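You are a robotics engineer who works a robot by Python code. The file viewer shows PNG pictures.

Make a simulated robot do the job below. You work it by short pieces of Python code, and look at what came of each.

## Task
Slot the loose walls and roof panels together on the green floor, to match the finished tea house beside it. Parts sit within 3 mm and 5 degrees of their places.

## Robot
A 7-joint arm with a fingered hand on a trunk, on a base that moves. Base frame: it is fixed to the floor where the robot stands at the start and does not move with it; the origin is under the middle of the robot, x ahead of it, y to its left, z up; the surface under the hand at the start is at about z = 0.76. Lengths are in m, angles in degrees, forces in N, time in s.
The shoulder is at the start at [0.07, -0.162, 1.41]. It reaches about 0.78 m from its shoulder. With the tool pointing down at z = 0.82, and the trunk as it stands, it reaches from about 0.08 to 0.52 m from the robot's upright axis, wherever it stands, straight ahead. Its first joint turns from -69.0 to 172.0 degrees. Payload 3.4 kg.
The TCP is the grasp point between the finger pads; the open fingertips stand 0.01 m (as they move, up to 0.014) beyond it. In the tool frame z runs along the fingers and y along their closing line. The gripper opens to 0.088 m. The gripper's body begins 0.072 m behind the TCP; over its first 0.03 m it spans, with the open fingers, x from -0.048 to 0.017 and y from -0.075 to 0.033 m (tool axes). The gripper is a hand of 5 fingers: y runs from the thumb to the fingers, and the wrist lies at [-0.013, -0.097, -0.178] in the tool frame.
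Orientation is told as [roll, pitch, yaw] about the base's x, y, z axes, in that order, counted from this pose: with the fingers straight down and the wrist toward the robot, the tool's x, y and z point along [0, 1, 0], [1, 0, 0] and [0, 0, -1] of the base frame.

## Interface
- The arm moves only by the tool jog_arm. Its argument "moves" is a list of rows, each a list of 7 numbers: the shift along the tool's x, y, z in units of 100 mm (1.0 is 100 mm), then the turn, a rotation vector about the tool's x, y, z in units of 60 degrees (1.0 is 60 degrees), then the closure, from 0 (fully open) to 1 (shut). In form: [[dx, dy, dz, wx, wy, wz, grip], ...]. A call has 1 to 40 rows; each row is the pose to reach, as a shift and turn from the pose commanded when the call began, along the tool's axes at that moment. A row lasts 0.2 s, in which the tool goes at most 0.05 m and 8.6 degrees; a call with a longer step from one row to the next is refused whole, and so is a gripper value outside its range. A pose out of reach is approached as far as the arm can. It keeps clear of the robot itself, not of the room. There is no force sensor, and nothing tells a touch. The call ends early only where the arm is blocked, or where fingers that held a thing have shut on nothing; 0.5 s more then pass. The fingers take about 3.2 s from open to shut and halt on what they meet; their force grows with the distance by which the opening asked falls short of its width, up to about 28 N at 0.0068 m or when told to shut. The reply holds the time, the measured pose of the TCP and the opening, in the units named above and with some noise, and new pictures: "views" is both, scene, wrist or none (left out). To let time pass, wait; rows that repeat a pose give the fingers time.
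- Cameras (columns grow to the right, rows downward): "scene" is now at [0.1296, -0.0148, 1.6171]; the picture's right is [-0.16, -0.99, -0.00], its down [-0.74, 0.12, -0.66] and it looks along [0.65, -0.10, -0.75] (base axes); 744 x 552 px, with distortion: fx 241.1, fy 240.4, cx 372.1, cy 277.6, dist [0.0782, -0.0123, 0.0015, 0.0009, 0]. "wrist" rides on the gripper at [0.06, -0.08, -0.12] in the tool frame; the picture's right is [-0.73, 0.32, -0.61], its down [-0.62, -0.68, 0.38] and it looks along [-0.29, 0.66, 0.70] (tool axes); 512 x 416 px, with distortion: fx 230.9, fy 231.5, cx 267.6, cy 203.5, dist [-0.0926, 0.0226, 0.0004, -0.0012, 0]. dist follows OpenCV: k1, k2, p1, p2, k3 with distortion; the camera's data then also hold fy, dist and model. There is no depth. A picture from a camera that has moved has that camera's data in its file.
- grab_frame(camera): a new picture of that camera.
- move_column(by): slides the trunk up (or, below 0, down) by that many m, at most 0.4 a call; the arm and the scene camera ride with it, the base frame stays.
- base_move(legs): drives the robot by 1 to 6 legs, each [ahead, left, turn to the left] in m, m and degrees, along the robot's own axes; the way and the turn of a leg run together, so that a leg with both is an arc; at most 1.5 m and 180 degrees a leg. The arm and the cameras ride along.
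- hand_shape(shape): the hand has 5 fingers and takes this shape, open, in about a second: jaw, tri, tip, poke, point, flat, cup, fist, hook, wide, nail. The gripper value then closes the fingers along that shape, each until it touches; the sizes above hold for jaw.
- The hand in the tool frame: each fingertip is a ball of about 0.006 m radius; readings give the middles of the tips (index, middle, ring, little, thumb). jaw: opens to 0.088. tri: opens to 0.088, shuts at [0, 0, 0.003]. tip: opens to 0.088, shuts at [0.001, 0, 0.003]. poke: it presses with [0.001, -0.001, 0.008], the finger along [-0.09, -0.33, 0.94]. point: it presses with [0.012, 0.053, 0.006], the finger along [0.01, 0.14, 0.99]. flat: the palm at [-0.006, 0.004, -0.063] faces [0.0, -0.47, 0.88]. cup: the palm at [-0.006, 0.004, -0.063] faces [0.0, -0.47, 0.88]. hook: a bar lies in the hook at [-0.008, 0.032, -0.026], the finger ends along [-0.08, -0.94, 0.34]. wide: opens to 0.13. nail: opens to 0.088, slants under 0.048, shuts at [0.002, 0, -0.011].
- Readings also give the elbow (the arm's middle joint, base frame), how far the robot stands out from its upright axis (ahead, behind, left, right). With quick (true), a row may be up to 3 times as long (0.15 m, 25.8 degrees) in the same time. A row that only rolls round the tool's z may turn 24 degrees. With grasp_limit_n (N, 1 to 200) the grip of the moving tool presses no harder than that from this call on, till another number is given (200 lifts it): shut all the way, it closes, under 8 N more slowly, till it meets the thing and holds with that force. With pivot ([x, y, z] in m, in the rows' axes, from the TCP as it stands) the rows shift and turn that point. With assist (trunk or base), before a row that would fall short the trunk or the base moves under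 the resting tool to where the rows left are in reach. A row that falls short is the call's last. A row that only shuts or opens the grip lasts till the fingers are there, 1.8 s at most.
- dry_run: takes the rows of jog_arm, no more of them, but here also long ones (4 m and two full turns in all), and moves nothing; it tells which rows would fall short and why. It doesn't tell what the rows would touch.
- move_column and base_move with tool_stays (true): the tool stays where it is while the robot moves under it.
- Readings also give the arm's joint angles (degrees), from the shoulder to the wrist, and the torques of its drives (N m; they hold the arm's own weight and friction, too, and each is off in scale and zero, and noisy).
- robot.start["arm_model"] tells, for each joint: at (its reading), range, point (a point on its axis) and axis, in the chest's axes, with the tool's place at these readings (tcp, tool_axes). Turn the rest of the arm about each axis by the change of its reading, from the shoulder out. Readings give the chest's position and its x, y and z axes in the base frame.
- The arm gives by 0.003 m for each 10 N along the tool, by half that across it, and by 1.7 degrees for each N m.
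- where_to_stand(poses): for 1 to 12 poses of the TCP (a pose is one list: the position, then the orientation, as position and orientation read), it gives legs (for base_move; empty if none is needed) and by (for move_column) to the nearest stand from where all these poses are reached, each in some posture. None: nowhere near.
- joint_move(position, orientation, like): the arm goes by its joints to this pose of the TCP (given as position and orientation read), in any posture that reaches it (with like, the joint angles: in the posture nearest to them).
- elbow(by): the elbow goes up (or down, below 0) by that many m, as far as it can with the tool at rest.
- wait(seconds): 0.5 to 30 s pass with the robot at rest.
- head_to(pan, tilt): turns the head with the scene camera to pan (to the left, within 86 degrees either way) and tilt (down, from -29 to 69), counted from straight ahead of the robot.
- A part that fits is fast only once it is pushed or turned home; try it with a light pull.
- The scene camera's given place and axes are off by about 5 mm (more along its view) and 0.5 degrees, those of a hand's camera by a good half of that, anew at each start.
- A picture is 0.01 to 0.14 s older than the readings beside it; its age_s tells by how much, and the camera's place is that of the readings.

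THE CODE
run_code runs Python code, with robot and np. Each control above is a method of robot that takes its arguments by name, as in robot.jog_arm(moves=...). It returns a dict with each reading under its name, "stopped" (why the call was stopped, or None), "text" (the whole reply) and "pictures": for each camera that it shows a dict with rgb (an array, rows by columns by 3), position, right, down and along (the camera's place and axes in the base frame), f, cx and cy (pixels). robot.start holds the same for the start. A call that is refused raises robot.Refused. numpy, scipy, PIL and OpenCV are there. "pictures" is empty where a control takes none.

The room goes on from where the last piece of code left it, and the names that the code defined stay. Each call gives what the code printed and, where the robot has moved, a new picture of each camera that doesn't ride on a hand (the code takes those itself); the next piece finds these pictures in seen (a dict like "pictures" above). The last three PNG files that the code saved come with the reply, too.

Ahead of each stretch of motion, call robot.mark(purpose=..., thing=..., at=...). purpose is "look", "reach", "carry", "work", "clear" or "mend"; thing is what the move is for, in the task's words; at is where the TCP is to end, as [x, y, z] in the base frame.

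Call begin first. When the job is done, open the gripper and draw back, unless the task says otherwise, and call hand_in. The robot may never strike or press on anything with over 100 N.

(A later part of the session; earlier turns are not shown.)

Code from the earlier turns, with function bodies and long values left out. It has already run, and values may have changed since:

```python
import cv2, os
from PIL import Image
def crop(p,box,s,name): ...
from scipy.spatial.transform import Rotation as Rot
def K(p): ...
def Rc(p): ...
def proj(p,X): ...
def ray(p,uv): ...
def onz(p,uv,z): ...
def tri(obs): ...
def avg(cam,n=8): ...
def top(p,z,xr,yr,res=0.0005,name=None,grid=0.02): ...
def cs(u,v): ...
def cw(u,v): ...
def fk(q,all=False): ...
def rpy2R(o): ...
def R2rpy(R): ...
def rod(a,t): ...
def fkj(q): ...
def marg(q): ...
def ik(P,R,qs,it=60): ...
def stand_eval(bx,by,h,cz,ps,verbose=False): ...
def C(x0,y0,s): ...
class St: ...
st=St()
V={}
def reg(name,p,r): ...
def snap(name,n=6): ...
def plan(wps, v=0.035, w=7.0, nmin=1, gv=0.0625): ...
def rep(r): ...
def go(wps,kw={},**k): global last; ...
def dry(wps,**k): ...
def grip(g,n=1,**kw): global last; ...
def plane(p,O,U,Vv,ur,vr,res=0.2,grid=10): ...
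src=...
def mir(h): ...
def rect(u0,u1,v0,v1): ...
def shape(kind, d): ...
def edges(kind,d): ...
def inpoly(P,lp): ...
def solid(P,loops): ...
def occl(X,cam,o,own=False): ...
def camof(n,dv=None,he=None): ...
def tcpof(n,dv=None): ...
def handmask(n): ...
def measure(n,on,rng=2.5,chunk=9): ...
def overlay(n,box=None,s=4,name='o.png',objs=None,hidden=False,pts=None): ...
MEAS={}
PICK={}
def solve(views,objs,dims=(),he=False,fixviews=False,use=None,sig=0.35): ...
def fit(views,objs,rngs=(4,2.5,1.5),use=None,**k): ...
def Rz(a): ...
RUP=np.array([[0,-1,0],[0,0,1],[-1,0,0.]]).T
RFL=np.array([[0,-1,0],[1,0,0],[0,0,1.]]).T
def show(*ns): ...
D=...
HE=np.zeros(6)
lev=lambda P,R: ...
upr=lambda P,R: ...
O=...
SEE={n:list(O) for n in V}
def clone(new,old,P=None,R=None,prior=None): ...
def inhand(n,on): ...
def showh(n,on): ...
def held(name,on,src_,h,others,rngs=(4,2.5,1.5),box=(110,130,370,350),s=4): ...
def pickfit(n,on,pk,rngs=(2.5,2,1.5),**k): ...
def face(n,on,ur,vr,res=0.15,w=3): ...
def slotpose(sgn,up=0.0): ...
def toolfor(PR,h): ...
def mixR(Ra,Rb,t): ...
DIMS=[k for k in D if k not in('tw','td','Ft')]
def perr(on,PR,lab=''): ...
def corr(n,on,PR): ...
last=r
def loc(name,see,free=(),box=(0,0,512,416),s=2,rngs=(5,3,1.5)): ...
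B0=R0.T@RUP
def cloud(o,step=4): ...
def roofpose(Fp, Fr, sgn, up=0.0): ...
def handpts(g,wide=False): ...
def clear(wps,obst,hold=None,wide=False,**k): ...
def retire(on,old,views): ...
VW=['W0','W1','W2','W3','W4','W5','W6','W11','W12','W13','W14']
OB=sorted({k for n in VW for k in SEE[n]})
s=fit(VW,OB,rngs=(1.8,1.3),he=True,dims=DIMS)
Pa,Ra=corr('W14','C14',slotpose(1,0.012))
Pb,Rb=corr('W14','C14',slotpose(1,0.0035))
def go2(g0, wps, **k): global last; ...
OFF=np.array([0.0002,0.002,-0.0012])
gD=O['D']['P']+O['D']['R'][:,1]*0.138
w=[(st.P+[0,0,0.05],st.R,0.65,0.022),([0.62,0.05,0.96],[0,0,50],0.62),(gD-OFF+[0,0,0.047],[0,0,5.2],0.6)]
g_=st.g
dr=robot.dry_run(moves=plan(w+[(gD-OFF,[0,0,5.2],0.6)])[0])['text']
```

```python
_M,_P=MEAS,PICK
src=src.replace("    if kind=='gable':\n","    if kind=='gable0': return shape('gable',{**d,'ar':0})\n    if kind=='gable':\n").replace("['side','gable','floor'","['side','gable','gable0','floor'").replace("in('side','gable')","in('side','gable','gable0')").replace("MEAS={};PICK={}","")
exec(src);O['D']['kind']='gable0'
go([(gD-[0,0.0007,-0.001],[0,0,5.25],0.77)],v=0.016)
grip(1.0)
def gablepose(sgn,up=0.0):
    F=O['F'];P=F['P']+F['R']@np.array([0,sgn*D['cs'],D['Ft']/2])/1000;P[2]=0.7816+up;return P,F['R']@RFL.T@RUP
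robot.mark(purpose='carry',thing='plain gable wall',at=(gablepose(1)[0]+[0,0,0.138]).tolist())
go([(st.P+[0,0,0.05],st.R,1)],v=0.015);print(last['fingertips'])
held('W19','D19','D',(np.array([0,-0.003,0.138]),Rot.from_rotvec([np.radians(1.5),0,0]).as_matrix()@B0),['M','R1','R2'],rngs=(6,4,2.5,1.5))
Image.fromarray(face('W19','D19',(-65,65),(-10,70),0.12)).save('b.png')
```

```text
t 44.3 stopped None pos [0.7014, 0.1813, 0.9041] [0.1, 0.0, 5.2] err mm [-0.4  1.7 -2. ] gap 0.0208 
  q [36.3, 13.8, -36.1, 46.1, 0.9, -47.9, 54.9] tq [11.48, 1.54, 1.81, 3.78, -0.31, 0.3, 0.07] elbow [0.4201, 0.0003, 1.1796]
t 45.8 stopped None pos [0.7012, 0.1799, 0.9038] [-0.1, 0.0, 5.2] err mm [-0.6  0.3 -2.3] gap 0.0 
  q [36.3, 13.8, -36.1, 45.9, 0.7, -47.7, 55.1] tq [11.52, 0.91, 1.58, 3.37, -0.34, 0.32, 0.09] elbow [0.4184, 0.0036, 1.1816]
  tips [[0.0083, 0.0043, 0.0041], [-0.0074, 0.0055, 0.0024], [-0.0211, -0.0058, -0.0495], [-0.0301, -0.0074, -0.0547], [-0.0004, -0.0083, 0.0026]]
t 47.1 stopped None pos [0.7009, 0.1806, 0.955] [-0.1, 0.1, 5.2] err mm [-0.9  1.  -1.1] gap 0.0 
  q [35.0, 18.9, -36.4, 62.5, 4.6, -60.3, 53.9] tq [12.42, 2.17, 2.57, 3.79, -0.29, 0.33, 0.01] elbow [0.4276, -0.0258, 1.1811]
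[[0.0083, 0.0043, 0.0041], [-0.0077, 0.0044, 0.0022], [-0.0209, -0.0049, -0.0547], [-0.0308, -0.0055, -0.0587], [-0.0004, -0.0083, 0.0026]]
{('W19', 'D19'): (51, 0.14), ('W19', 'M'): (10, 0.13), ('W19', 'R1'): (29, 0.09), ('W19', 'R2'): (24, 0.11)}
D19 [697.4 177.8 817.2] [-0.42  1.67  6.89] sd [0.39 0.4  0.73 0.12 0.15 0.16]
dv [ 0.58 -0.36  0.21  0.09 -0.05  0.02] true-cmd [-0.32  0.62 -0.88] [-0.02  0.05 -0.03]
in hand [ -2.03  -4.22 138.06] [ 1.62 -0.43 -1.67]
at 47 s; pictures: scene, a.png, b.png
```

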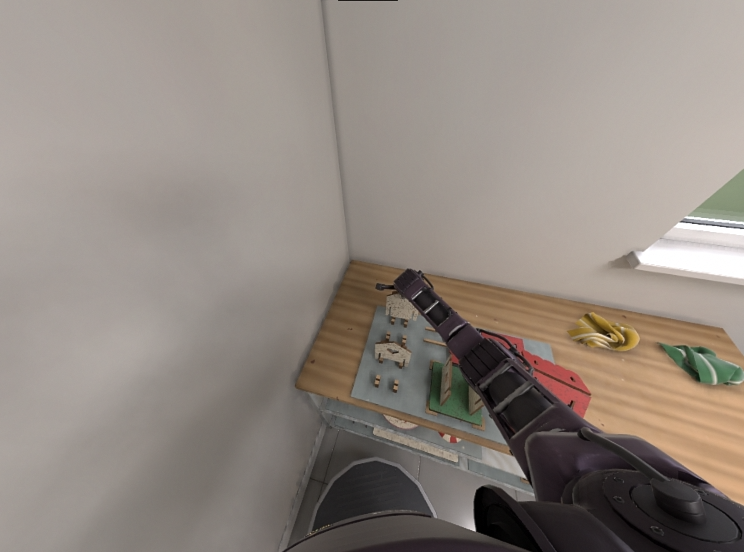

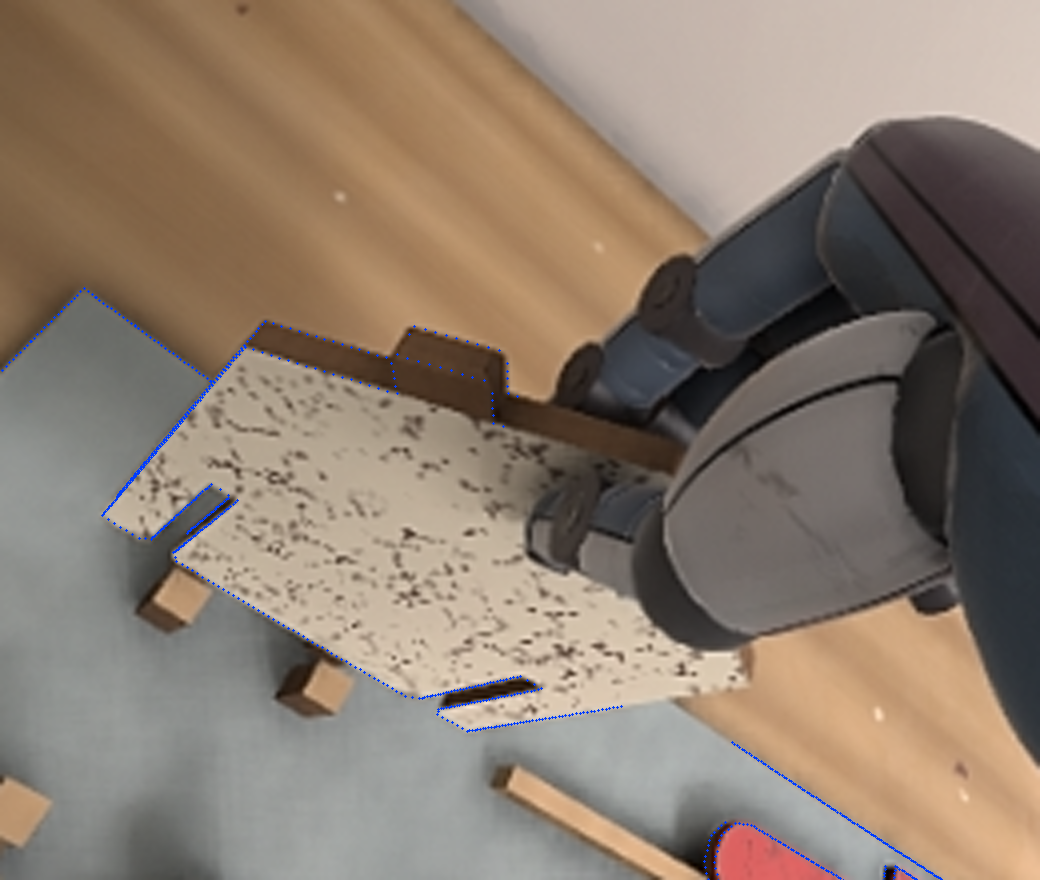

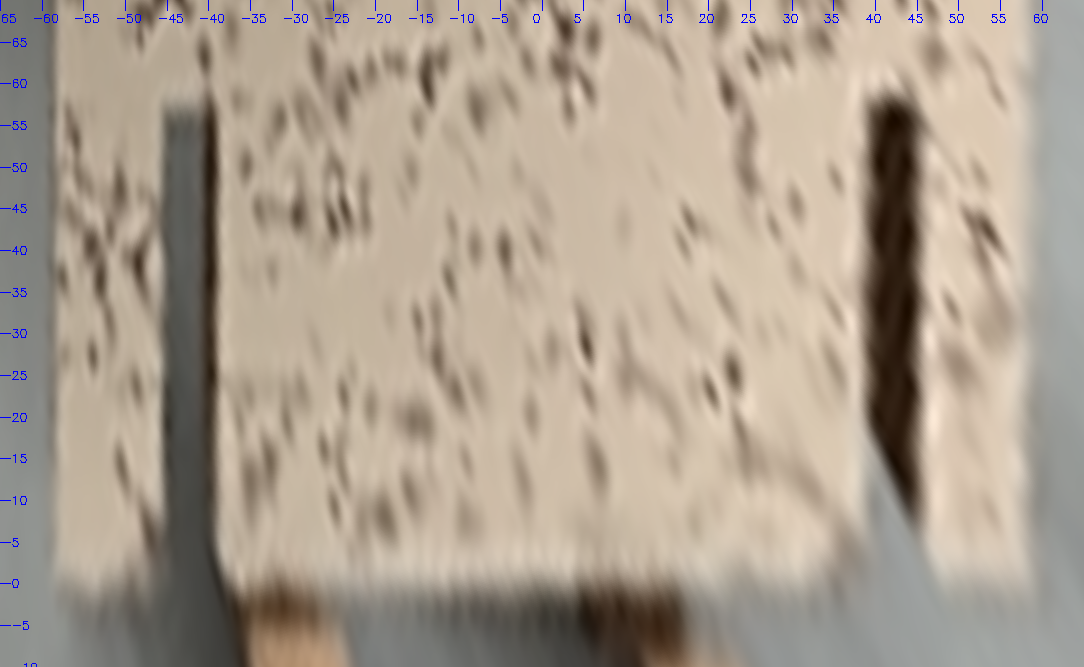

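```python
hD=inhand('W19','D19');P,R=toolfor(gablepose(1,0.127),hD)
w=[([0.66,0.08,1.035],mixR(st.R,R,0.5),1),(P-OFF+[0.012,0.02,0.01],R,1),(P-OFF,R,1,0.014)]
clear(w,['B','AF','CF','Mr1','Mr2','R1'],('gable0',hD))
dr=robot.dry_run(moves=plan(w+[(P-OFF-[0,0,0.13],R,1)])[0])['text'];print(dr)
if dr.startswith('every'):
    go(w)
    held('W20','D20','D19',hD,['AF','CF','B','F','M','R1','R2'],box=(0,120,380,416),s=3)
    perr('D20',gablepose(1))
```

```text
clearance hand/part: 136B/124R1 147B/117R1 154B/114AF 161B/90AF 157AF/65AF 149AF/37AF 150AF/23AF 153AF/22CF 151AF/18CF 145CF/13AF
every row is in reach
fingertips at the last pose, as now bent (base frame): [[0.567, -0.04, 0.913], [0.568, -0.056, 0.914], [0.558, -0.07, 0.971], [0.558, -0.08, 0.975], [0.555, -0.049, 0.915]]
t 50.3 stopped None pos [0.5635, -0.048, 1.0473] [0.4, -1.2, 3.0] err mm [ 0.1  2.1 -0.6] gap 0.0 
  q [-17.8, 61.6, -8.8, 127.1, 15.7, -69.9, 70.5] tq [3.23, 7.3, 4.25, 2.73, -0.47, 0.28, 0.05] elbow [0.336, -0.2915, 1.2591]
{('W20', 'D20'): (45, 0.1), ('W20', 'AF'): (41, 0.51), ('W20', 'CF'): (48, 0.16), ('W20', 'B'): (30, 0.19), ('W20', 'F'): (39, 0.12), ('W20', 'M'): (31, 0.19), ('W20', 'R1'): (10, 0.27)}
D20 [561.2 -47.3 911. ] [-0.15  0.87  5.32] sd [0.21 0.19 0.68 0.13 0.13 0.15]
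dv [-0.08  2.22  1.69 -0.33 -0.14 -0.01] true-cmd [0.06 4.33 1.06] [-0.42  0.26  0.04]
in hand [ -1.57  -5.48 137.91] [ 2.19 -0.2  -2.33]
 D20 off target mm (u,v,w) [ -1.89 129.4    1.92] deg [-0.86  0.7   0.16]
at 50 s; pictures: scene, a.png
```

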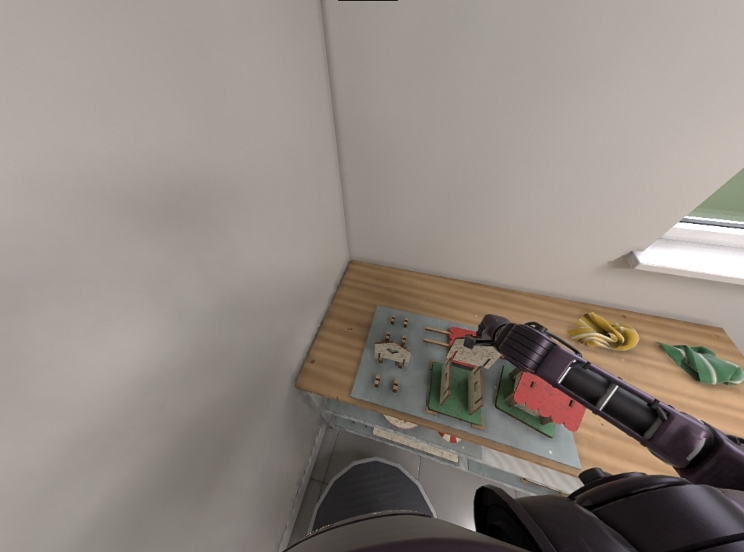

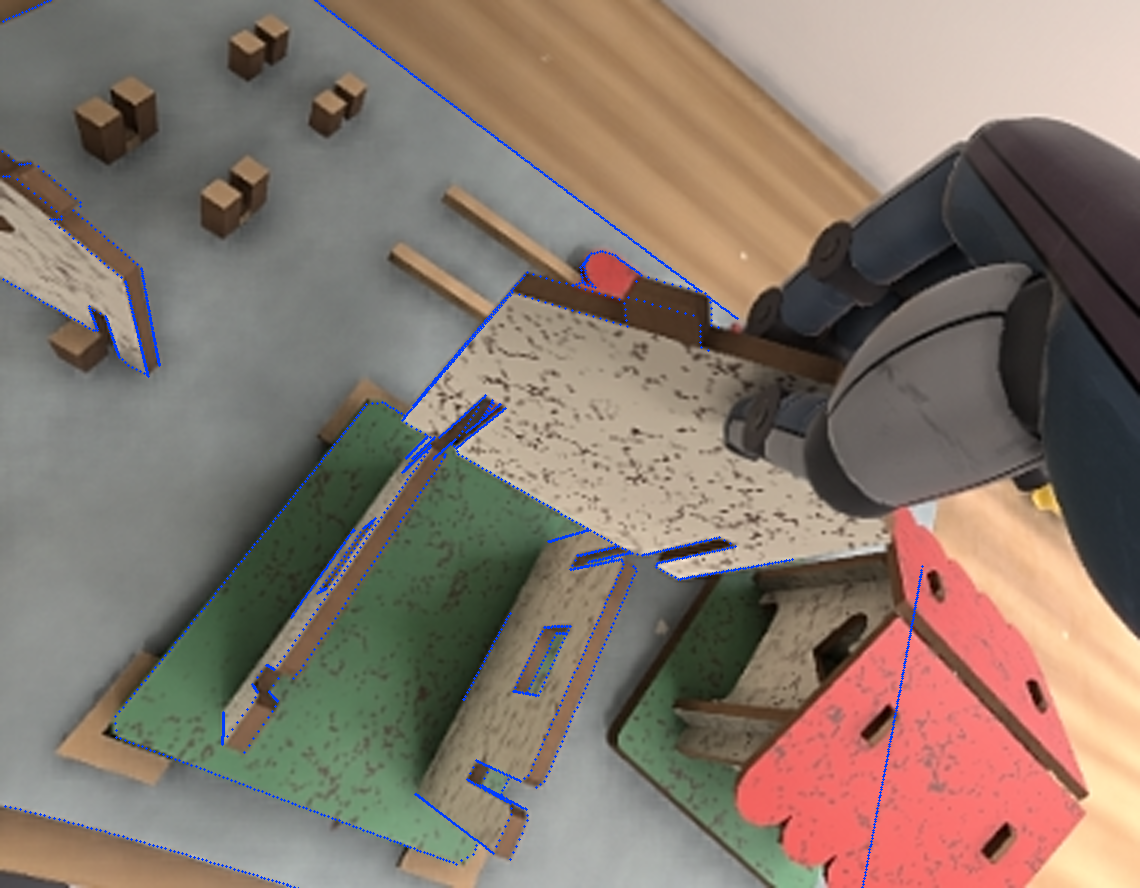

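```python
def wallprior(sg):
    def f(P,R):
        T=slotpose(sg);e=T[1].T@(P-T[0])*1000
        return np.array([e[0]/0.6,(P[2]-0.7816)*1000/0.3,e[2]/0.6,R[2,0]/np.radians(0.05),R[2,2]/np.radians(0.5)])
    return f
O['AF']['prior']=wallprior(-1);O['CF']['prior']=wallprior(1)
O['F']['prior']=lambda P,R:np.r_[lev(P,R),(P[2]-0.7746)/0.0002]
V['W20']['mask']=[[(200,365),(250,300),(300,280),(380,380),(380,416),(250,416)]]
for n in['W17','W20']: V[n]['sg']=[0.7]*3+[0.09]*3
print(fit(['W17','W20'],['AF','CF','F','D20'],rngs=(2,1.5,1.2)));show('F');perr('AF',slotpose(-1));perr('CF',slotpose(1));perr('D20',gablepose(1));showh('W20','D20');print(V['W20']['dv'])
def crossing(on,sg):
    for w_,s_ in(('AF',-1),('CF',1)):
        X=O[w_]['P']+O[w_]['R']@np.array([sg*D['cs'],D['Hs'],0])/1000;Y=O[on]['P']+O[on]['R']@np.array([s_*D['cg'],0,0])/1000
        print(w_,'gable slot mouth - wall slot mouth (x,y,z mm)',((Y-X)*1000).round(2))
crossing('D20',1);overlay('W20',(110,220,260,330),8,'a.png')
```

```text
{('W17', 'AF'): (43, 0.08), ('W17', 'CF'): (68, 0.09), ('W17', 'B'): (32, 0.11), ('W17', 'F'): (42, 0.12), ('W17', 'M'): (2, 0.03), ('W17', 'R1'): (37, 0.09), ('W17', 'R2'): (4, 0.03), ('W20', 'D20'): (42, 0.08), ('W20', 'AF'): (50, 0.05), ('W20', 'CF'): (55, 0.09), ('W20', 'B'): (29, 0.06), ('W20', 'F'): (39, 0.06), ('W20', 'M'): (30, 0.07), ('W20', 'R1'): (10, 0.25)}
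F [521.7 -52.4 774.7] [0.   0.01 4.64] sd [0.13 0.15 0.17 0.05 0.05 0.08]
 AF off target mm (u,v,w) [ 0.26  0.06 -0.02] deg [ 0.1   0.14 -0.  ]
 CF off target mm (u,v,w) [-0.3   0.   -0.07] deg [-0.01  0.63  0.  ]
 D20 off target mm (u,v,w) [ -0.89 127.86   2.14] deg [-0.91  0.79 -0.2 ]
in hand [ -1.6   -5.44 138.1 ] [ 2.24 -0.19 -2.35]
[ 0.1905  0.4476  0.3575  0.0233 -0.1098  0.0691]
AF gable slot mouth - wall slot mouth (x,y,z mm) [-3.04  0.64 12.66]
CF gable slot mouth - wall slot mouth (x,y,z mm) [-1.28  0.31 12.41]
at 50 s; pictures: a.png
```

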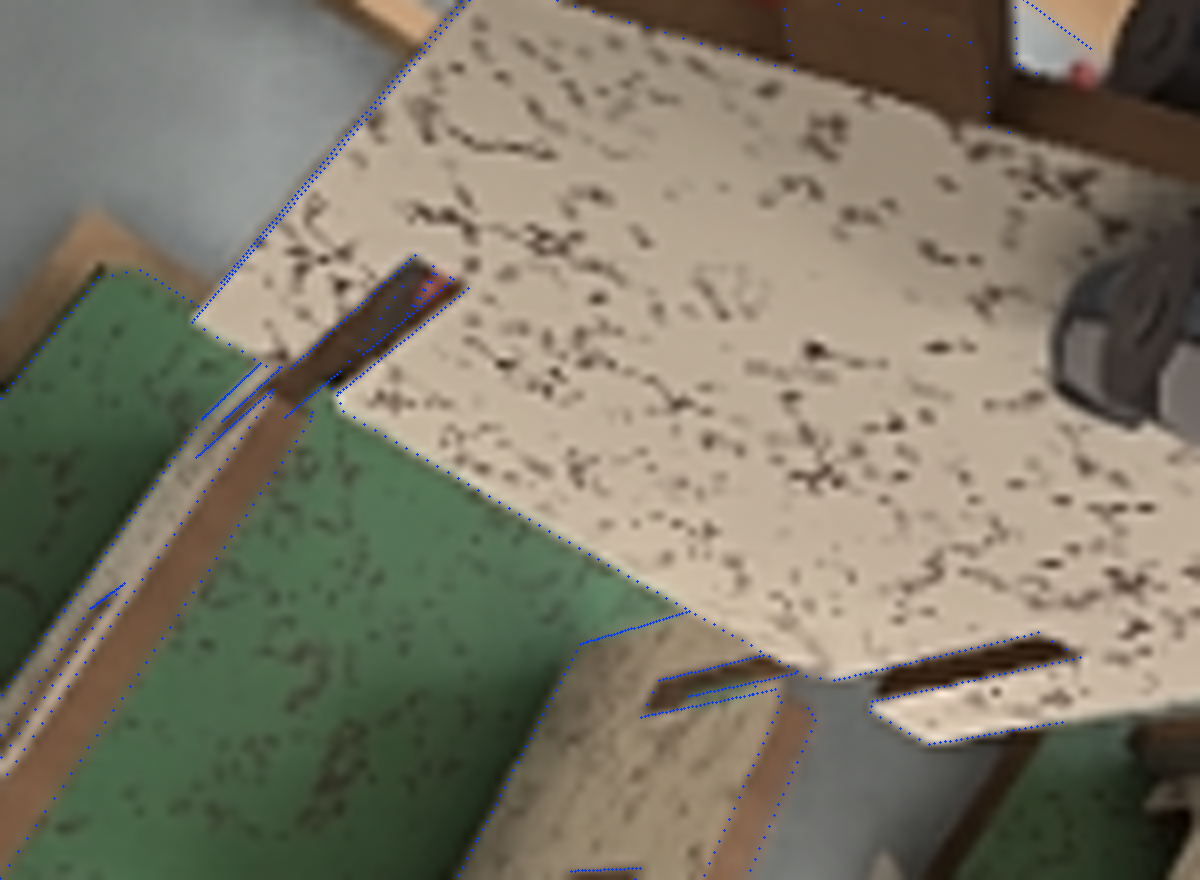

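```python
def gtarget(sg,up,hgt=None):
    X=[O[w_]['P']+O[w_]['R']@np.array([sg*D['cs'],D['Hs'] if hgt is None else hgt,0])/1000 for w_ in('AF','CF')];d=X[0]-X[1];P=(X[0]+X[1])/2;P[2]=0.7816+up
    return P,Rz(np.degrees(np.arctan2(-d[0],d[1])))@RUP
Pa,Ra=corr('W20','D20',gtarget(1,0.119));Pb,Rb=corr('W20','D20',gtarget(1,0.098))
robot.mark(purpose='work',thing='plain gable wall',at=(Pb-[0,0,0.098]).tolist())
go([(Pa,Ra,1,0.005),(Pb,Rb,1,0.006)])
def gstep(name,on,prevn,prevo,sg,others,box=(40,160,380,416)):
    h=inhand(prevn,prevo);snap(name);V[name]['sg']=[0.7]*3+[0.09]*3;SEE[name]=[on]+others;P,R=tcpof(name);clone(on,prevo,P+R@h[0],R@h[1])
    fit([name],[],rngs=(3,2),use=others);P,R=tcpof(name);clone(on,prevo,P+R@h[0],R@h[1])
    fit([name],[on],rngs=(4,2));print(fit([name],[on,'F'],rngs=(1.5,1.3)));show('F');perr(on,gablepose(sg));showh(name,on);crossing(on,sg)
    print('dv',V[name]['dv'].round(2),'true-cmd',((tcpof(name)[0]-st.P)*1000).round(2));overlay(name,box,3,'a.png')
oth=['AF','CF','B','F','R1']
gstep('W21','D21','W20','D20',1,oth)
```

```text
t 51.9 stopped None pos [0.5629, -0.0494, 1.0159] [0.3, -2.1, 1.9] err mm [-0.4  0.9 -2.2] gap 0.0 
  q [-17.8, 57.1, -11.5, 122.9, 9.8, -67.2, 70.7] tq [2.65, 7.17, 3.92, 3.08, -0.58, 0.3, 0.1] elbow [0.3233, -0.2838, 1.2397]
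{('W21', 'D21'): (47, 0.1), ('W21', 'AF'): (57, 0.12), ('W21', 'CF'): (53, 0.28), ('W21', 'B'): (24, 0.18), ('W21', 'F'): (41, 0.06), ('W21', 'R1'): (14, 0.33)}
F [522.1 -51.9 774.6] [0.   0.   4.57] sd [0.15 0.13 0.19 0.05 0.05 0.11]
 D21 off target mm (u,v,w) [ 1.3  96.47  2.79] deg [-0.18 -1.48  0.63]
in hand [ -2.48  -5.99 137.65] [ 2.35 -0.61 -1.33]
AF gable slot mouth - wall slot mouth (x,y,z mm) [ -1.45  -1.08 -19.36]
CF gable slot mouth - wall slot mouth (x,y,z mm) [ -3.11  -1.67 -18.36]
dv [-0.9   1.79 -0.05 -0.3  -0.09 -0.14] true-cmd [-1.3   2.67 -2.24]
at 52 s; pictures: scene, a.png
```

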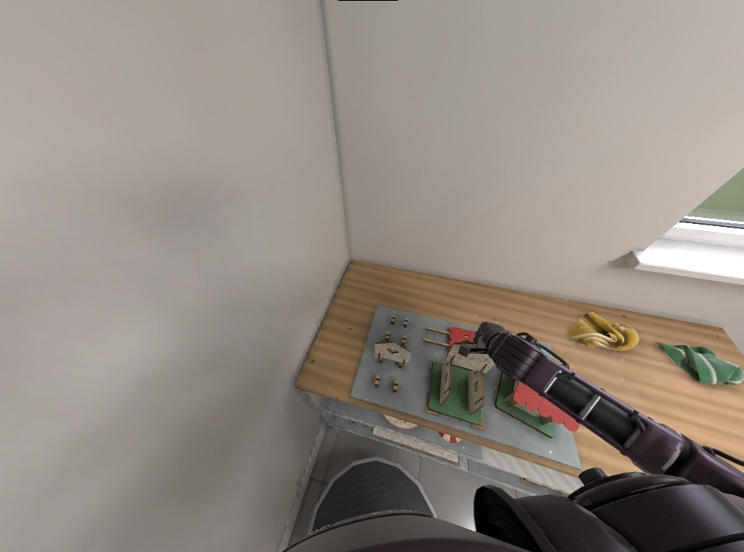

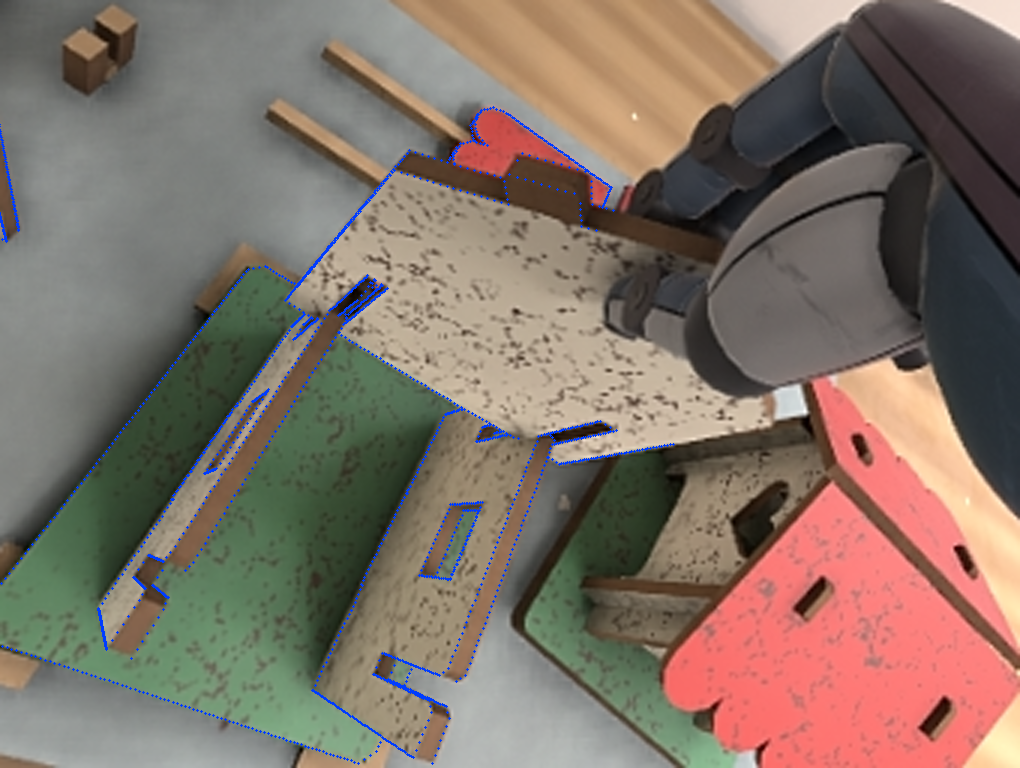

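```python
def housemask(n):
    c=camof(n);X=np.vstack([cloud(O[k],10) for k in('Mr1','Mr2','MF')]);d=X-c['position'];X=X[(d@c['along'])/np.linalg.norm(d,axis=1)>0.45]
    if len(X)<3: return []
    uv=proj(c,X);uv=np.vstack([uv+o for o in[(8,8),(-8,8),(8,-8),(-8,-8)]]);return [cv2.convexHull(uv.astype(np.int32))[:,0].tolist()]
def gfit(name,on,sg,box=(110,220,270,330),s=7,free=('AF','CF')):
    print(fit([name],[on,'F',*free],rngs=(1.8,1.3)));show('F');perr('AF',slotpose(-1));perr('CF',slotpose(1));perr(on,gablepose(sg));showh(name,on);crossing(on,sg)
    print('dv',V[name]['dv'].round(2),'true-cmd',((tcpof(name)[0]-st.P)*1000).round(2),Rot.from_matrix(tcpof(name)[1]@st.R.T).as_rotvec(degrees=True).round(2));overlay(name,box,s,'a.png')
SEE['W21']+=['M'];V['W21']['mask']=housemask('W21')
gfit('W21','D21',1)
```

```text
{('W21', 'D21'): (41, 0.11), ('W21', 'AF'): (57, 0.05), ('W21', 'CF'): (53, 0.07), ('W21', 'B'): (25, 0.06), ('W21', 'F'): (39, 0.07), ('W21', 'R1'): (14, 0.19), ('W21', 'M'): (7, 0.08)}
F [522.2 -52.3 774.6] [-0.   -0.    4.67] sd [0.22 0.21 0.19 0.05 0.05 0.12]
 AF off target mm (u,v,w) [ 0.04 -0.02 -0.03] deg [0.66 0.22 0.  ]
 CF off target mm (u,v,w) [-0.43  0.   -0.43] deg [ 0.98  0.89 -0.01]
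 D21 off target mm (u,v,w) [ 1.68 97.03  2.64] deg [-0.25 -1.46  0.32]
in hand [ -2.47  -5.96 137.87] [ 2.36 -0.59 -1.27]
AF gable slot mouth - wall slot mouth (x,y,z mm) [ -1.54  -0.76 -18.4 ]
CF gable slot mouth - wall slot mouth (x,y,z mm) [ -3.23  -0.96 -17.94]
dv [-0.53  0.4   0.73 -0.01 -0.02  0.03] true-cmd [-0.92  1.28 -1.45] [-0.02  0.4   0.16]
at 52 s; pictures: a.png
```

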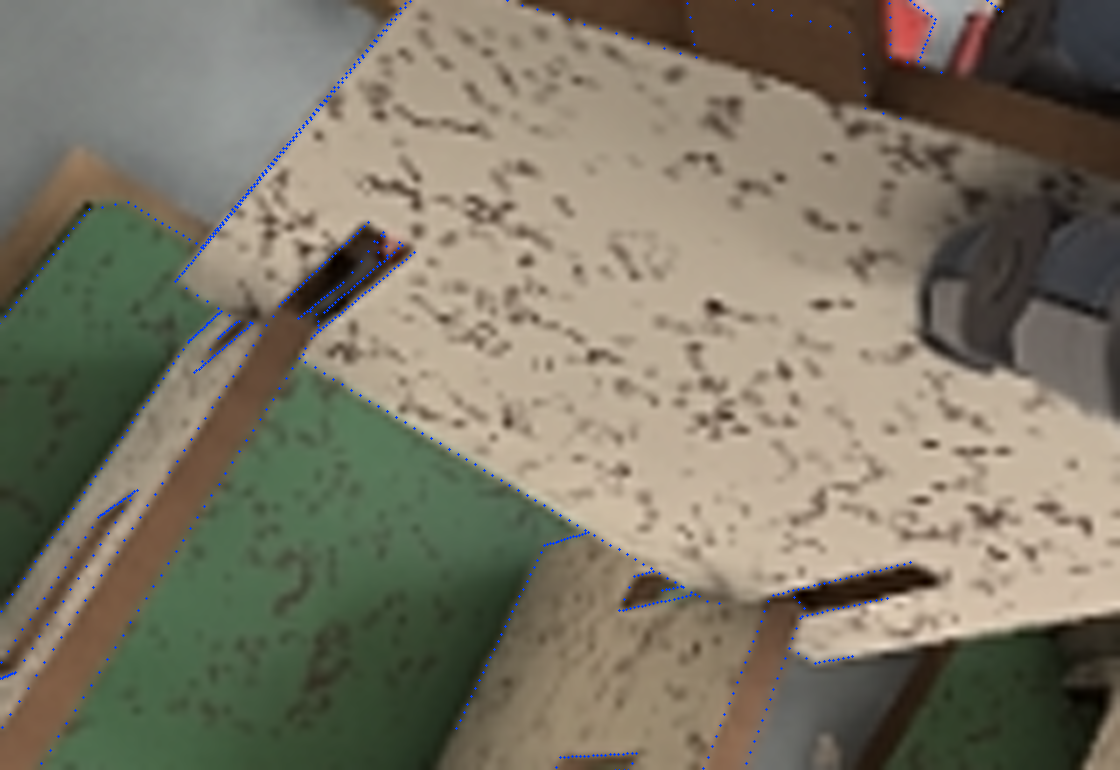

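```python
def gt2(sg,up):
    P,R=gablepose(sg,up);return P,Rz(-0.3)@R
Pa,Ra=corr('W21','D21',gt2(1,0.085));Pb,Rb=corr('W21','D21',gt2(1,0.063))
go([(Pa,Ra,1,0.007),(Pb,Rb,1,0.008)])
def gstep(name,on,prevn,prevo,sg,others,**k):
    h=inhand(prevn,prevo);snap(name);V[name]['sg']=[0.7]*3+[0.09]*3;V[name]['mask']=housemask(name);SEE[name]=[on]+others;P,R=tcpof(name);clone(on,prevo,P+R@h[0],R@h[1])
    fit([name],[],rngs=(3,2),use=[k for k in others if k not in('AF','CF')]);P,R=tcpof(name);clone(on,prevo,P+R@h[0],R@h[1])
    fit([name],[on,'AF','CF'],rngs=(3.5,2.5));gfit(name,on,sg,**k)
oth=['AF','CF','B','F','R1','M']
gstep('W22','D22','W21','D21',1,oth);print(last['fingertips'])
```

```text
t 53.4 stopped None pos [0.5646, -0.0471, 0.9827] [0.7, -2.7, 3.0] err mm [-0.6  2.1 -1.4] gap 0.0 
  q [-17.1, 53.2, -14.2, 116.5, 5.7, -61.0, 69.3] tq [3.03, 7.17, 3.81, 2.98, -0.48, 0.33, 0.05] elbow [0.3112, -0.2734, 1.2237]
{('W22', 'D22'): (40, 0.11), ('W22', 'AF'): (63, 0.05), ('W22', 'CF'): (48, 0.07), ('W22', 'B'): (27, 0.06), ('W22', 'F'): (38, 0.07), ('W22', 'R1'): (17, 0.15), ('W22', 'M'): (7, 0.05)}
F [522.  -52.4 774.6] [ 0.   -0.    4.65] sd [0.23 0.21 0.19 0.05 0.05 0.13]
 AF off target mm (u,v,w) [ 0.07 -0.04 -0.04] deg [0.1  0.17 0.  ]
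 CF off target mm (u,v,w) [-0.54 -0.05 -0.34] deg [0.23 0.72 0.01]
 D22 off target mm (u,v,w) [ 0.03 63.21 -0.99] deg [ 0.08 -0.2   0.15]
in hand [ -2.96  -6.26 138.14] [ 2.63 -0.76 -1.4 ]
AF gable slot mouth - wall slot mouth (x,y,z mm) [  1.08   0.02 -52.08]
CF gable slot mouth - wall slot mouth (x,y,z mm) [  1.41  -0.25 -51.85]
dv [-0.05 -0.45  0.42 -0.05 -0.    0.04] true-cmd [-0.68  1.66 -0.95] [0.02 0.06 0.13]
[[0.0067, 0.0043, 0.0039], [-0.0077, 0.0044, 0.0022], [-0.0214, -0.0041, -0.0552], [-0.0308, -0.0055, -0.0587], [-0.0004, -0.0083, 0.0026]]
at 53 s; pictures: scene, a.png
```

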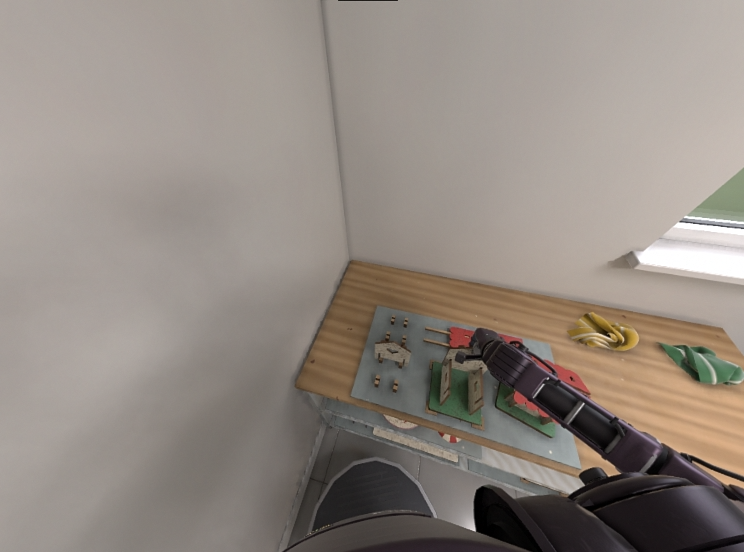

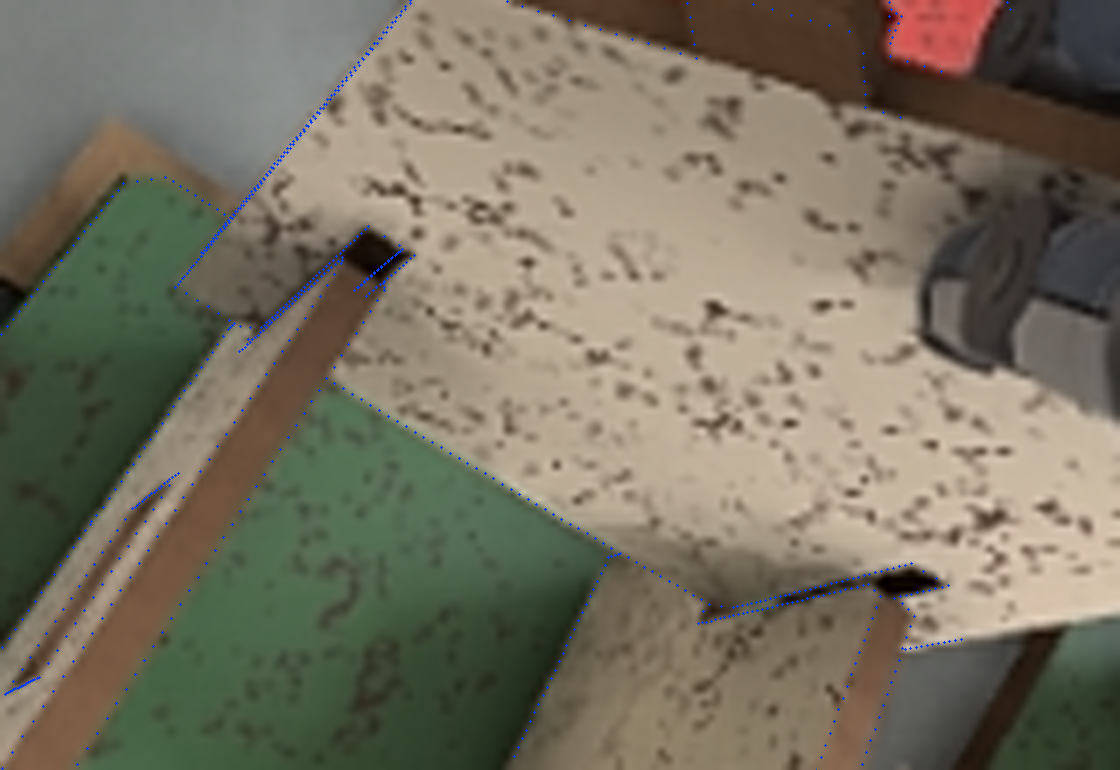

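```python
go([(st.P+[-0.001,0,-0.005],st.R,1,0.004),(st.P+[-0.001,0,-0.018],st.R,1,0.005)])
gstep('W23','D23','W22','D22',1,oth)
if O['D23']['P'][2]-0.7816<0.047:
    go([(st.P-[0,0,O['D23']['P'][2]-0.7816-0.004],st.R,1,0.01),(st.P-[0,0,O['D23']['P'][2]-0.7816+0.0025],st.R,1,0.003)])
    gstep('W24','D24','W23','D23',1,oth,box=(60,200,300,380),s=5)
```

```text
t 54.6 stopped None pos [0.5656, -0.0474, 0.9652] [0.7, -2.7, 3.0] err mm [ 1.4  1.8 -0.9] gap 0.0 
  q [-16.8, 51.1, -15.3, 113.3, 3.6, -58.5, 69.0] tq [2.5, 6.7, 3.69, 3.22, -0.5, 0.34, 0.06] elbow [0.3103, -0.2674, 1.2126]
{('W23', 'D23'): (38, 0.12), ('W23', 'AF'): (65, 0.05), ('W23', 'CF'): (37, 0.08), ('W23', 'B'): (29, 0.05), ('W23', 'F'): (39, 0.09), ('W23', 'R1'): (21, 0.12), ('W23', 'M'): (8, 0.07)}
F [522.1 -52.4 774.6] [ 0.   -0.    4.72] sd [0.21 0.2  0.19 0.05 0.05 0.12]
 AF off target mm (u,v,w) [-0.15  0.03 -0.08] deg [0.12 0.24 0.  ]
 CF off target mm (u,v,w) [-0.48 -0.08 -0.24] deg [0.14 0.71 0.  ]
 D23 off target mm (u,v,w) [ 0.06 44.07 -0.96] deg [-0.06  0.09 -0.08]
in hand [ -2.69  -5.67 139.56] [ 2.75 -0.52 -1.72]
AF gable slot mouth - wall slot mouth (x,y,z mm) [  1.05  -0.05 -71.11]
CF gable slot mouth - wall slot mouth (x,y,z mm) [  1.54  -0.33 -71.12]
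dv [-1.6  -0.41  0.16 -0.06  0.02  0.07] true-cmd [-0.23  1.39 -0.71] [0.01 0.08 0.16]
t 56.2 stopped None pos [0.5645, -0.0474, 0.9187] [0.7, -2.6, 3.0] err mm [ 0.3  1.8 -0.8] gap 0.0 
  q [-14.6, 46.3, -18.8, 103.6, -1.1, -51.6, 69.4] tq [2.98, 6.09, 3.1, 3.26, -0.38, 0.31, 0.06] elbow [0.3014, -0.2502, 1.1909]
{('W24', 'D24'): (34, 0.11), ('W24', 'AF'): (75, 0.06), ('W24', 'CF'): (29, 0.05), ('W24', 'B'): (31, 0.06), ('W24', 'F'): (38, 0.08), ('W24', 'R1'): (22, 0.17), ('W24', 'M'): (8, 0.05)}
F [521.9 -52.6 774.7] [0.   0.   4.72] sd [0.21 0.2  0.19 0.05 0.05 0.11]
 AF off target mm (u,v,w) [-0.67  0.08 -0.1 ] deg [0.12 0.18 0.01]
 CF off target mm (u,v,w) [-0.46 -0.01 -0.21] deg [0.07 0.74 0.01]
 D24 off target mm (u,v,w) [-0.46  0.96  0.71] deg [0.1  0.26 0.03]
in hand [ -2.13  -7.45 136.19] [ 2.6  -0.63 -1.91]
AF gable slot mouth - wall slot mouth (x,y,z mm) [  -0.25    0.37 -114.41]
CF gable slot mouth - wall slot mouth (x,y,z mm) [  -0.04   -0.08 -114.27]
dv [-0.45 -0.7   0.26 -0.04 -0.1   0.05] true-cmd [-0.18  1.11 -0.53] [0.02 0.07 0.14]
at 56 s; pictures: scene, a.png
```

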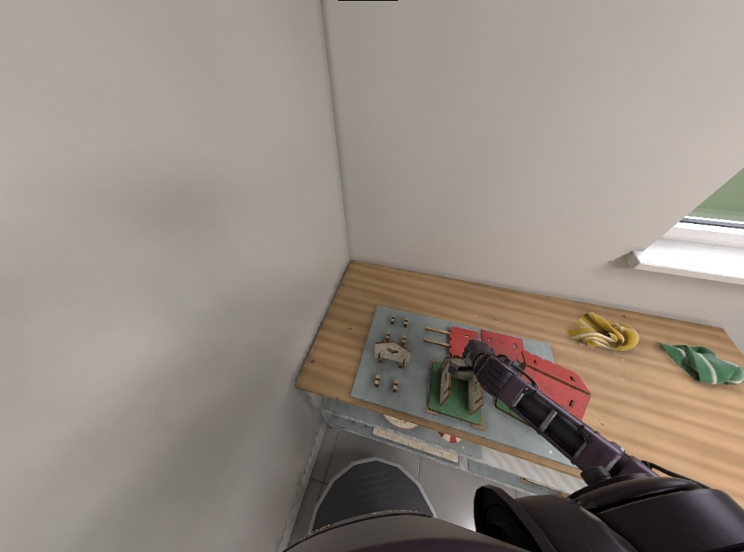

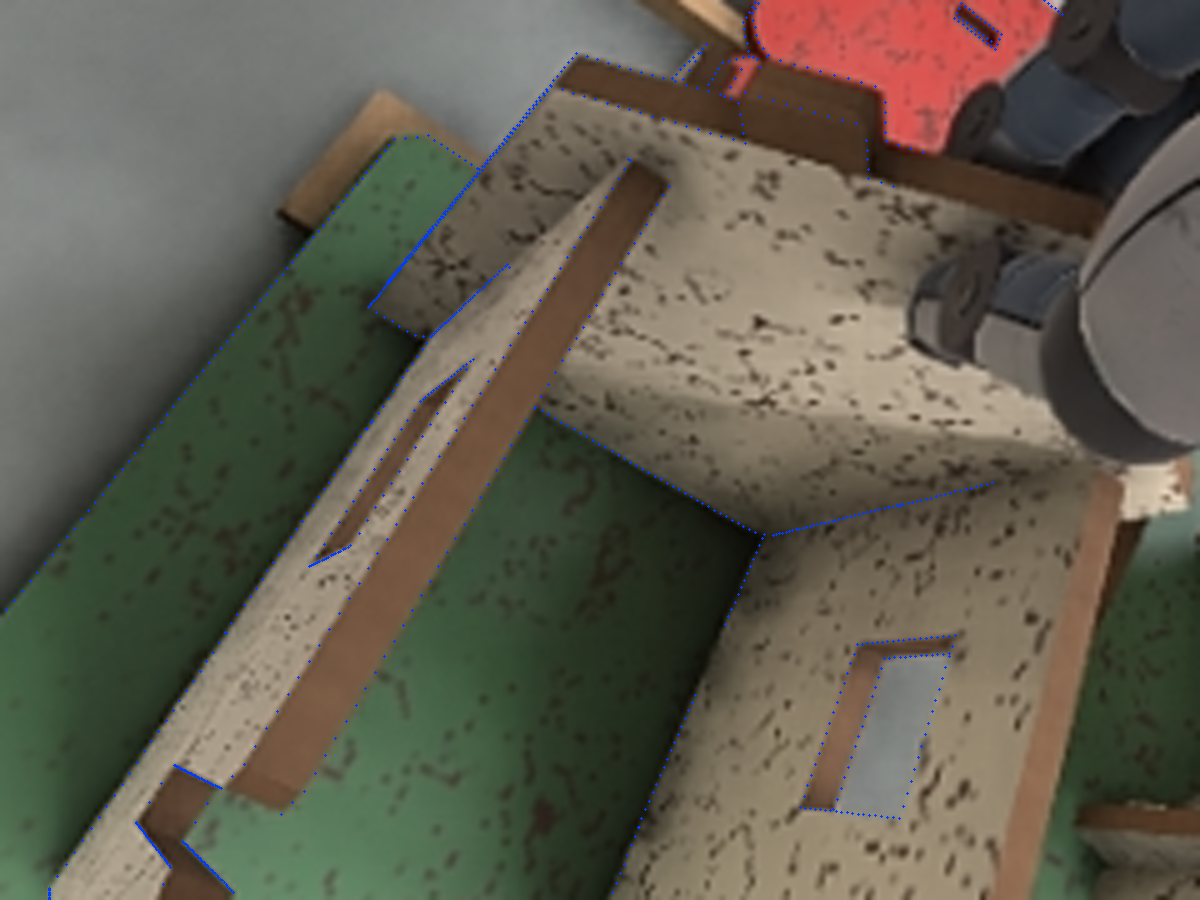

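```python
go([(st.P-[0,0,0.0035],st.R,1)],v=0.002)
gstep('W25','D25','W24','D24',1,oth,box=(60,200,300,380),s=4)
```

```text
t 56.8 stopped None pos [0.5654, -0.0471, 0.9184] [0.7, -2.9, 2.9] err mm [1.2 2.1 2.4] gap 0.0 
  q [-14.4, 46.0, -18.9, 103.1, -1.3, -51.3, 69.3] tq [1.39, 5.09, 1.39, 1.38, 0.17, 0.04, -0.03] elbow [0.2986, -0.2487, 1.1881]
{('W25', 'D25'): (33, 0.11), ('W25', 'AF'): (78, 0.06), ('W25', 'CF'): (29, 0.04), ('W25', 'B'): (31, 0.05), ('W25', 'F'): (39, 0.08), ('W25', 'R1'): (22, 0.15), ('W25', 'M'): (8, 0.03)}
F [521.8 -52.5 774.6] [ 0.   -0.    4.67] sd [0.2  0.2  0.19 0.05 0.05 0.11]
 AF off target mm (u,v,w) [-0.73  0.13 -0.11] deg [0.11 0.19 0.01]
 CF off target mm (u,v,w) [-0.33 -0.   -0.26] deg [0.07 0.61 0.  ]
 D25 off target mm (u,v,w) [-0.55  0.24  0.53] deg [-0.16  0.23 -0.01]
in hand [ -2.16  -8.13 136.31] [ 3.08 -0.6  -1.91]
AF gable slot mouth - wall slot mouth (x,y,z mm) [   0.01    0.46 -115.12]
CF gable slot mouth - wall slot mouth (x,y,z mm) [  -0.03    0.06 -115.  ]
dv [-1.12 -0.81  0.   -0.04 -0.02  0.07] true-cmd [0.06 1.29 2.41] [ 0.05 -0.15  0.05]
at 57 s; pictures: scene, a.png
```

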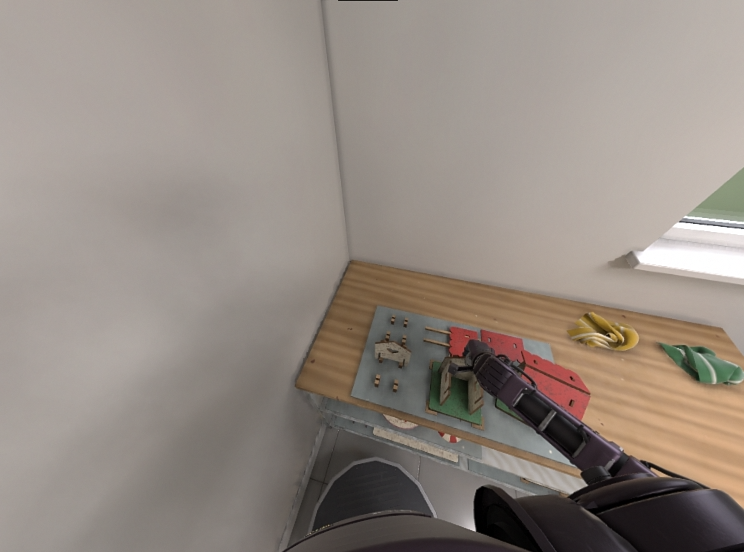

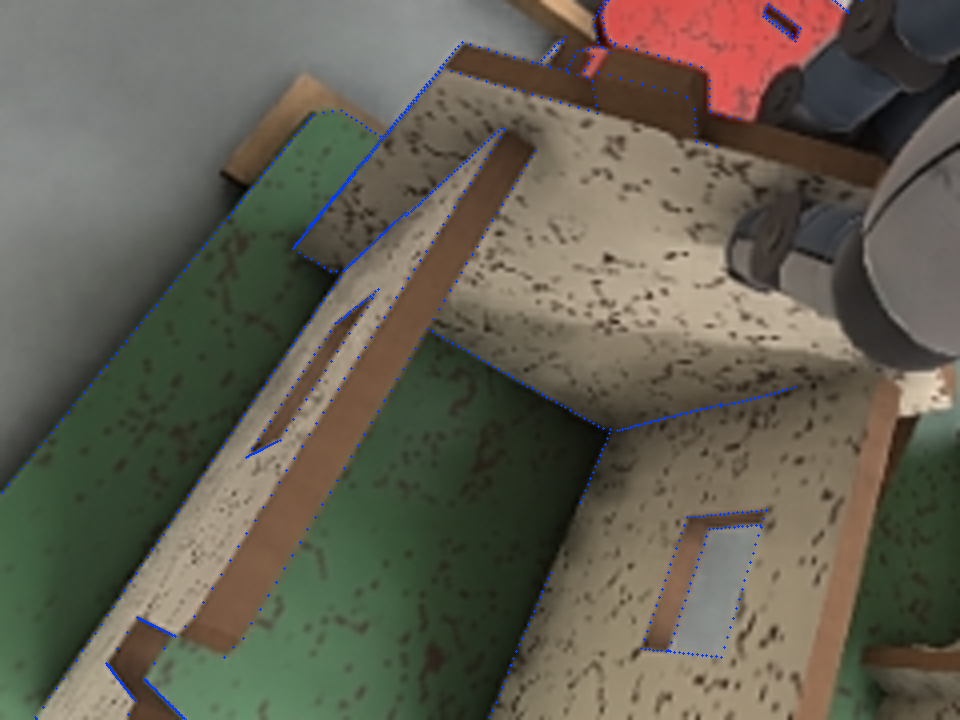

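```python
clone('DF','D25')
OFF=np.array([0.0,0.0016,-0.0012])
gB=O['B']['P']+O['B']['R'][:,1]*0.137;print(gB)
w=[(st.P+[0,0,0.045],st.R,0.65,0.022),([0.553,0.06,0.972],[0,-1,4],0.62),(gB-OFF+[0,-0.002,0.05],[0,0,5.2],0.62),(gB-OFF,[0,0,5.2],0.77,0.016)]
g_=st.g;st.g=0.68;clear(w,['B','DF','AF','CF','Mr1','Mr2']);dr=robot.dry_run(moves=plan(w)[0])['text'];print(dr);st.g=g_
if dr.startswith('every'):
    robot.mark(purpose='clear',thing='plain gable wall',at=st.P.tolist())
    grip(0.68)
    snap('W26');SEE['W26']=['AF','CF','DF','B','F','M','R1'];V['W26']['mask']=housemask('W26')
    robot.mark(purpose='reach',thing='heart gable wall',at=gB.tolist())
    go(w)
    loc('W27',['B','M','R1','R2','F','AF','CF','DF'],box=(60,100,440,416),s=3,rngs=(3,1.5));showh('W27','B')
```

```text
[0.5416 0.1653 0.9045]
clearance hand/part: 10DF 13DF 20DF 30DF 44DF 71DF 58B 40B 29B 21B 12B 8B 6B
every row is in reach
fingertips at the last pose, as now bent (base frame): [[0.545, 0.173, 0.901], [0.547, 0.158, 0.902], [0.539, 0.144, 0.96], [0.539, 0.134, 0.964], [0.534, 0.165, 0.903]]
t 58.3 stopped None pos [0.5637, -0.0466, 0.9156] [0.8, -2.7, 2.9] err mm [-0.5  2.6 -0.4] gap 0.0284 
  q [-14.4, 45.7, -19.0, 102.8, -1.5, -51.1, 69.3] tq [2.93, 6.96, 3.24, 3.3, -0.38, 0.25, 0.05] elbow [0.2996, -0.2503, 1.1885]
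  tips [[0.0083, 0.0205, 0.0029], [-0.0082, 0.0204, 0.0035], [-0.022, -0.0078, -0.0468], [-0.0314, -0.0072, -0.0529], [0.0002, -0.0207, 0.003]]
t 61.5 stopped None pos [0.5411, 0.1662, 0.9035] [0.0, 0.0, 5.2] err mm [-0.5  2.5 -2.2] gap 0.021 
  q [10.1, 19.1, -37.7, 90.4, -12.5, -70.0, 66.8] tq [6.58, 0.7, 1.76, 3.84, -0.52, 0.32, 0.11] elbow [0.3274, -0.0824, 1.12]
{('W27', 'B'): (48, 0.29), ('W27', 'M'): (15, 0.1), ('W27', 'R1'): (10, 0.14), ('W27', 'F'): (17, 0.12), ('W27', 'AF'): (37, 0.07), ('W27', 'DF'): (25, 0.17)}
dv [-1.01  0.44 -0.4  -0.04 -0.28  0.26] true-cmd [-1.5   2.93 -2.58] [-0.04 -0.28  0.26]
in hand [ -1.24   0.61 135.63] [0.32 0.1  0.26]
at 62 s; pictures: scene, a.png
```

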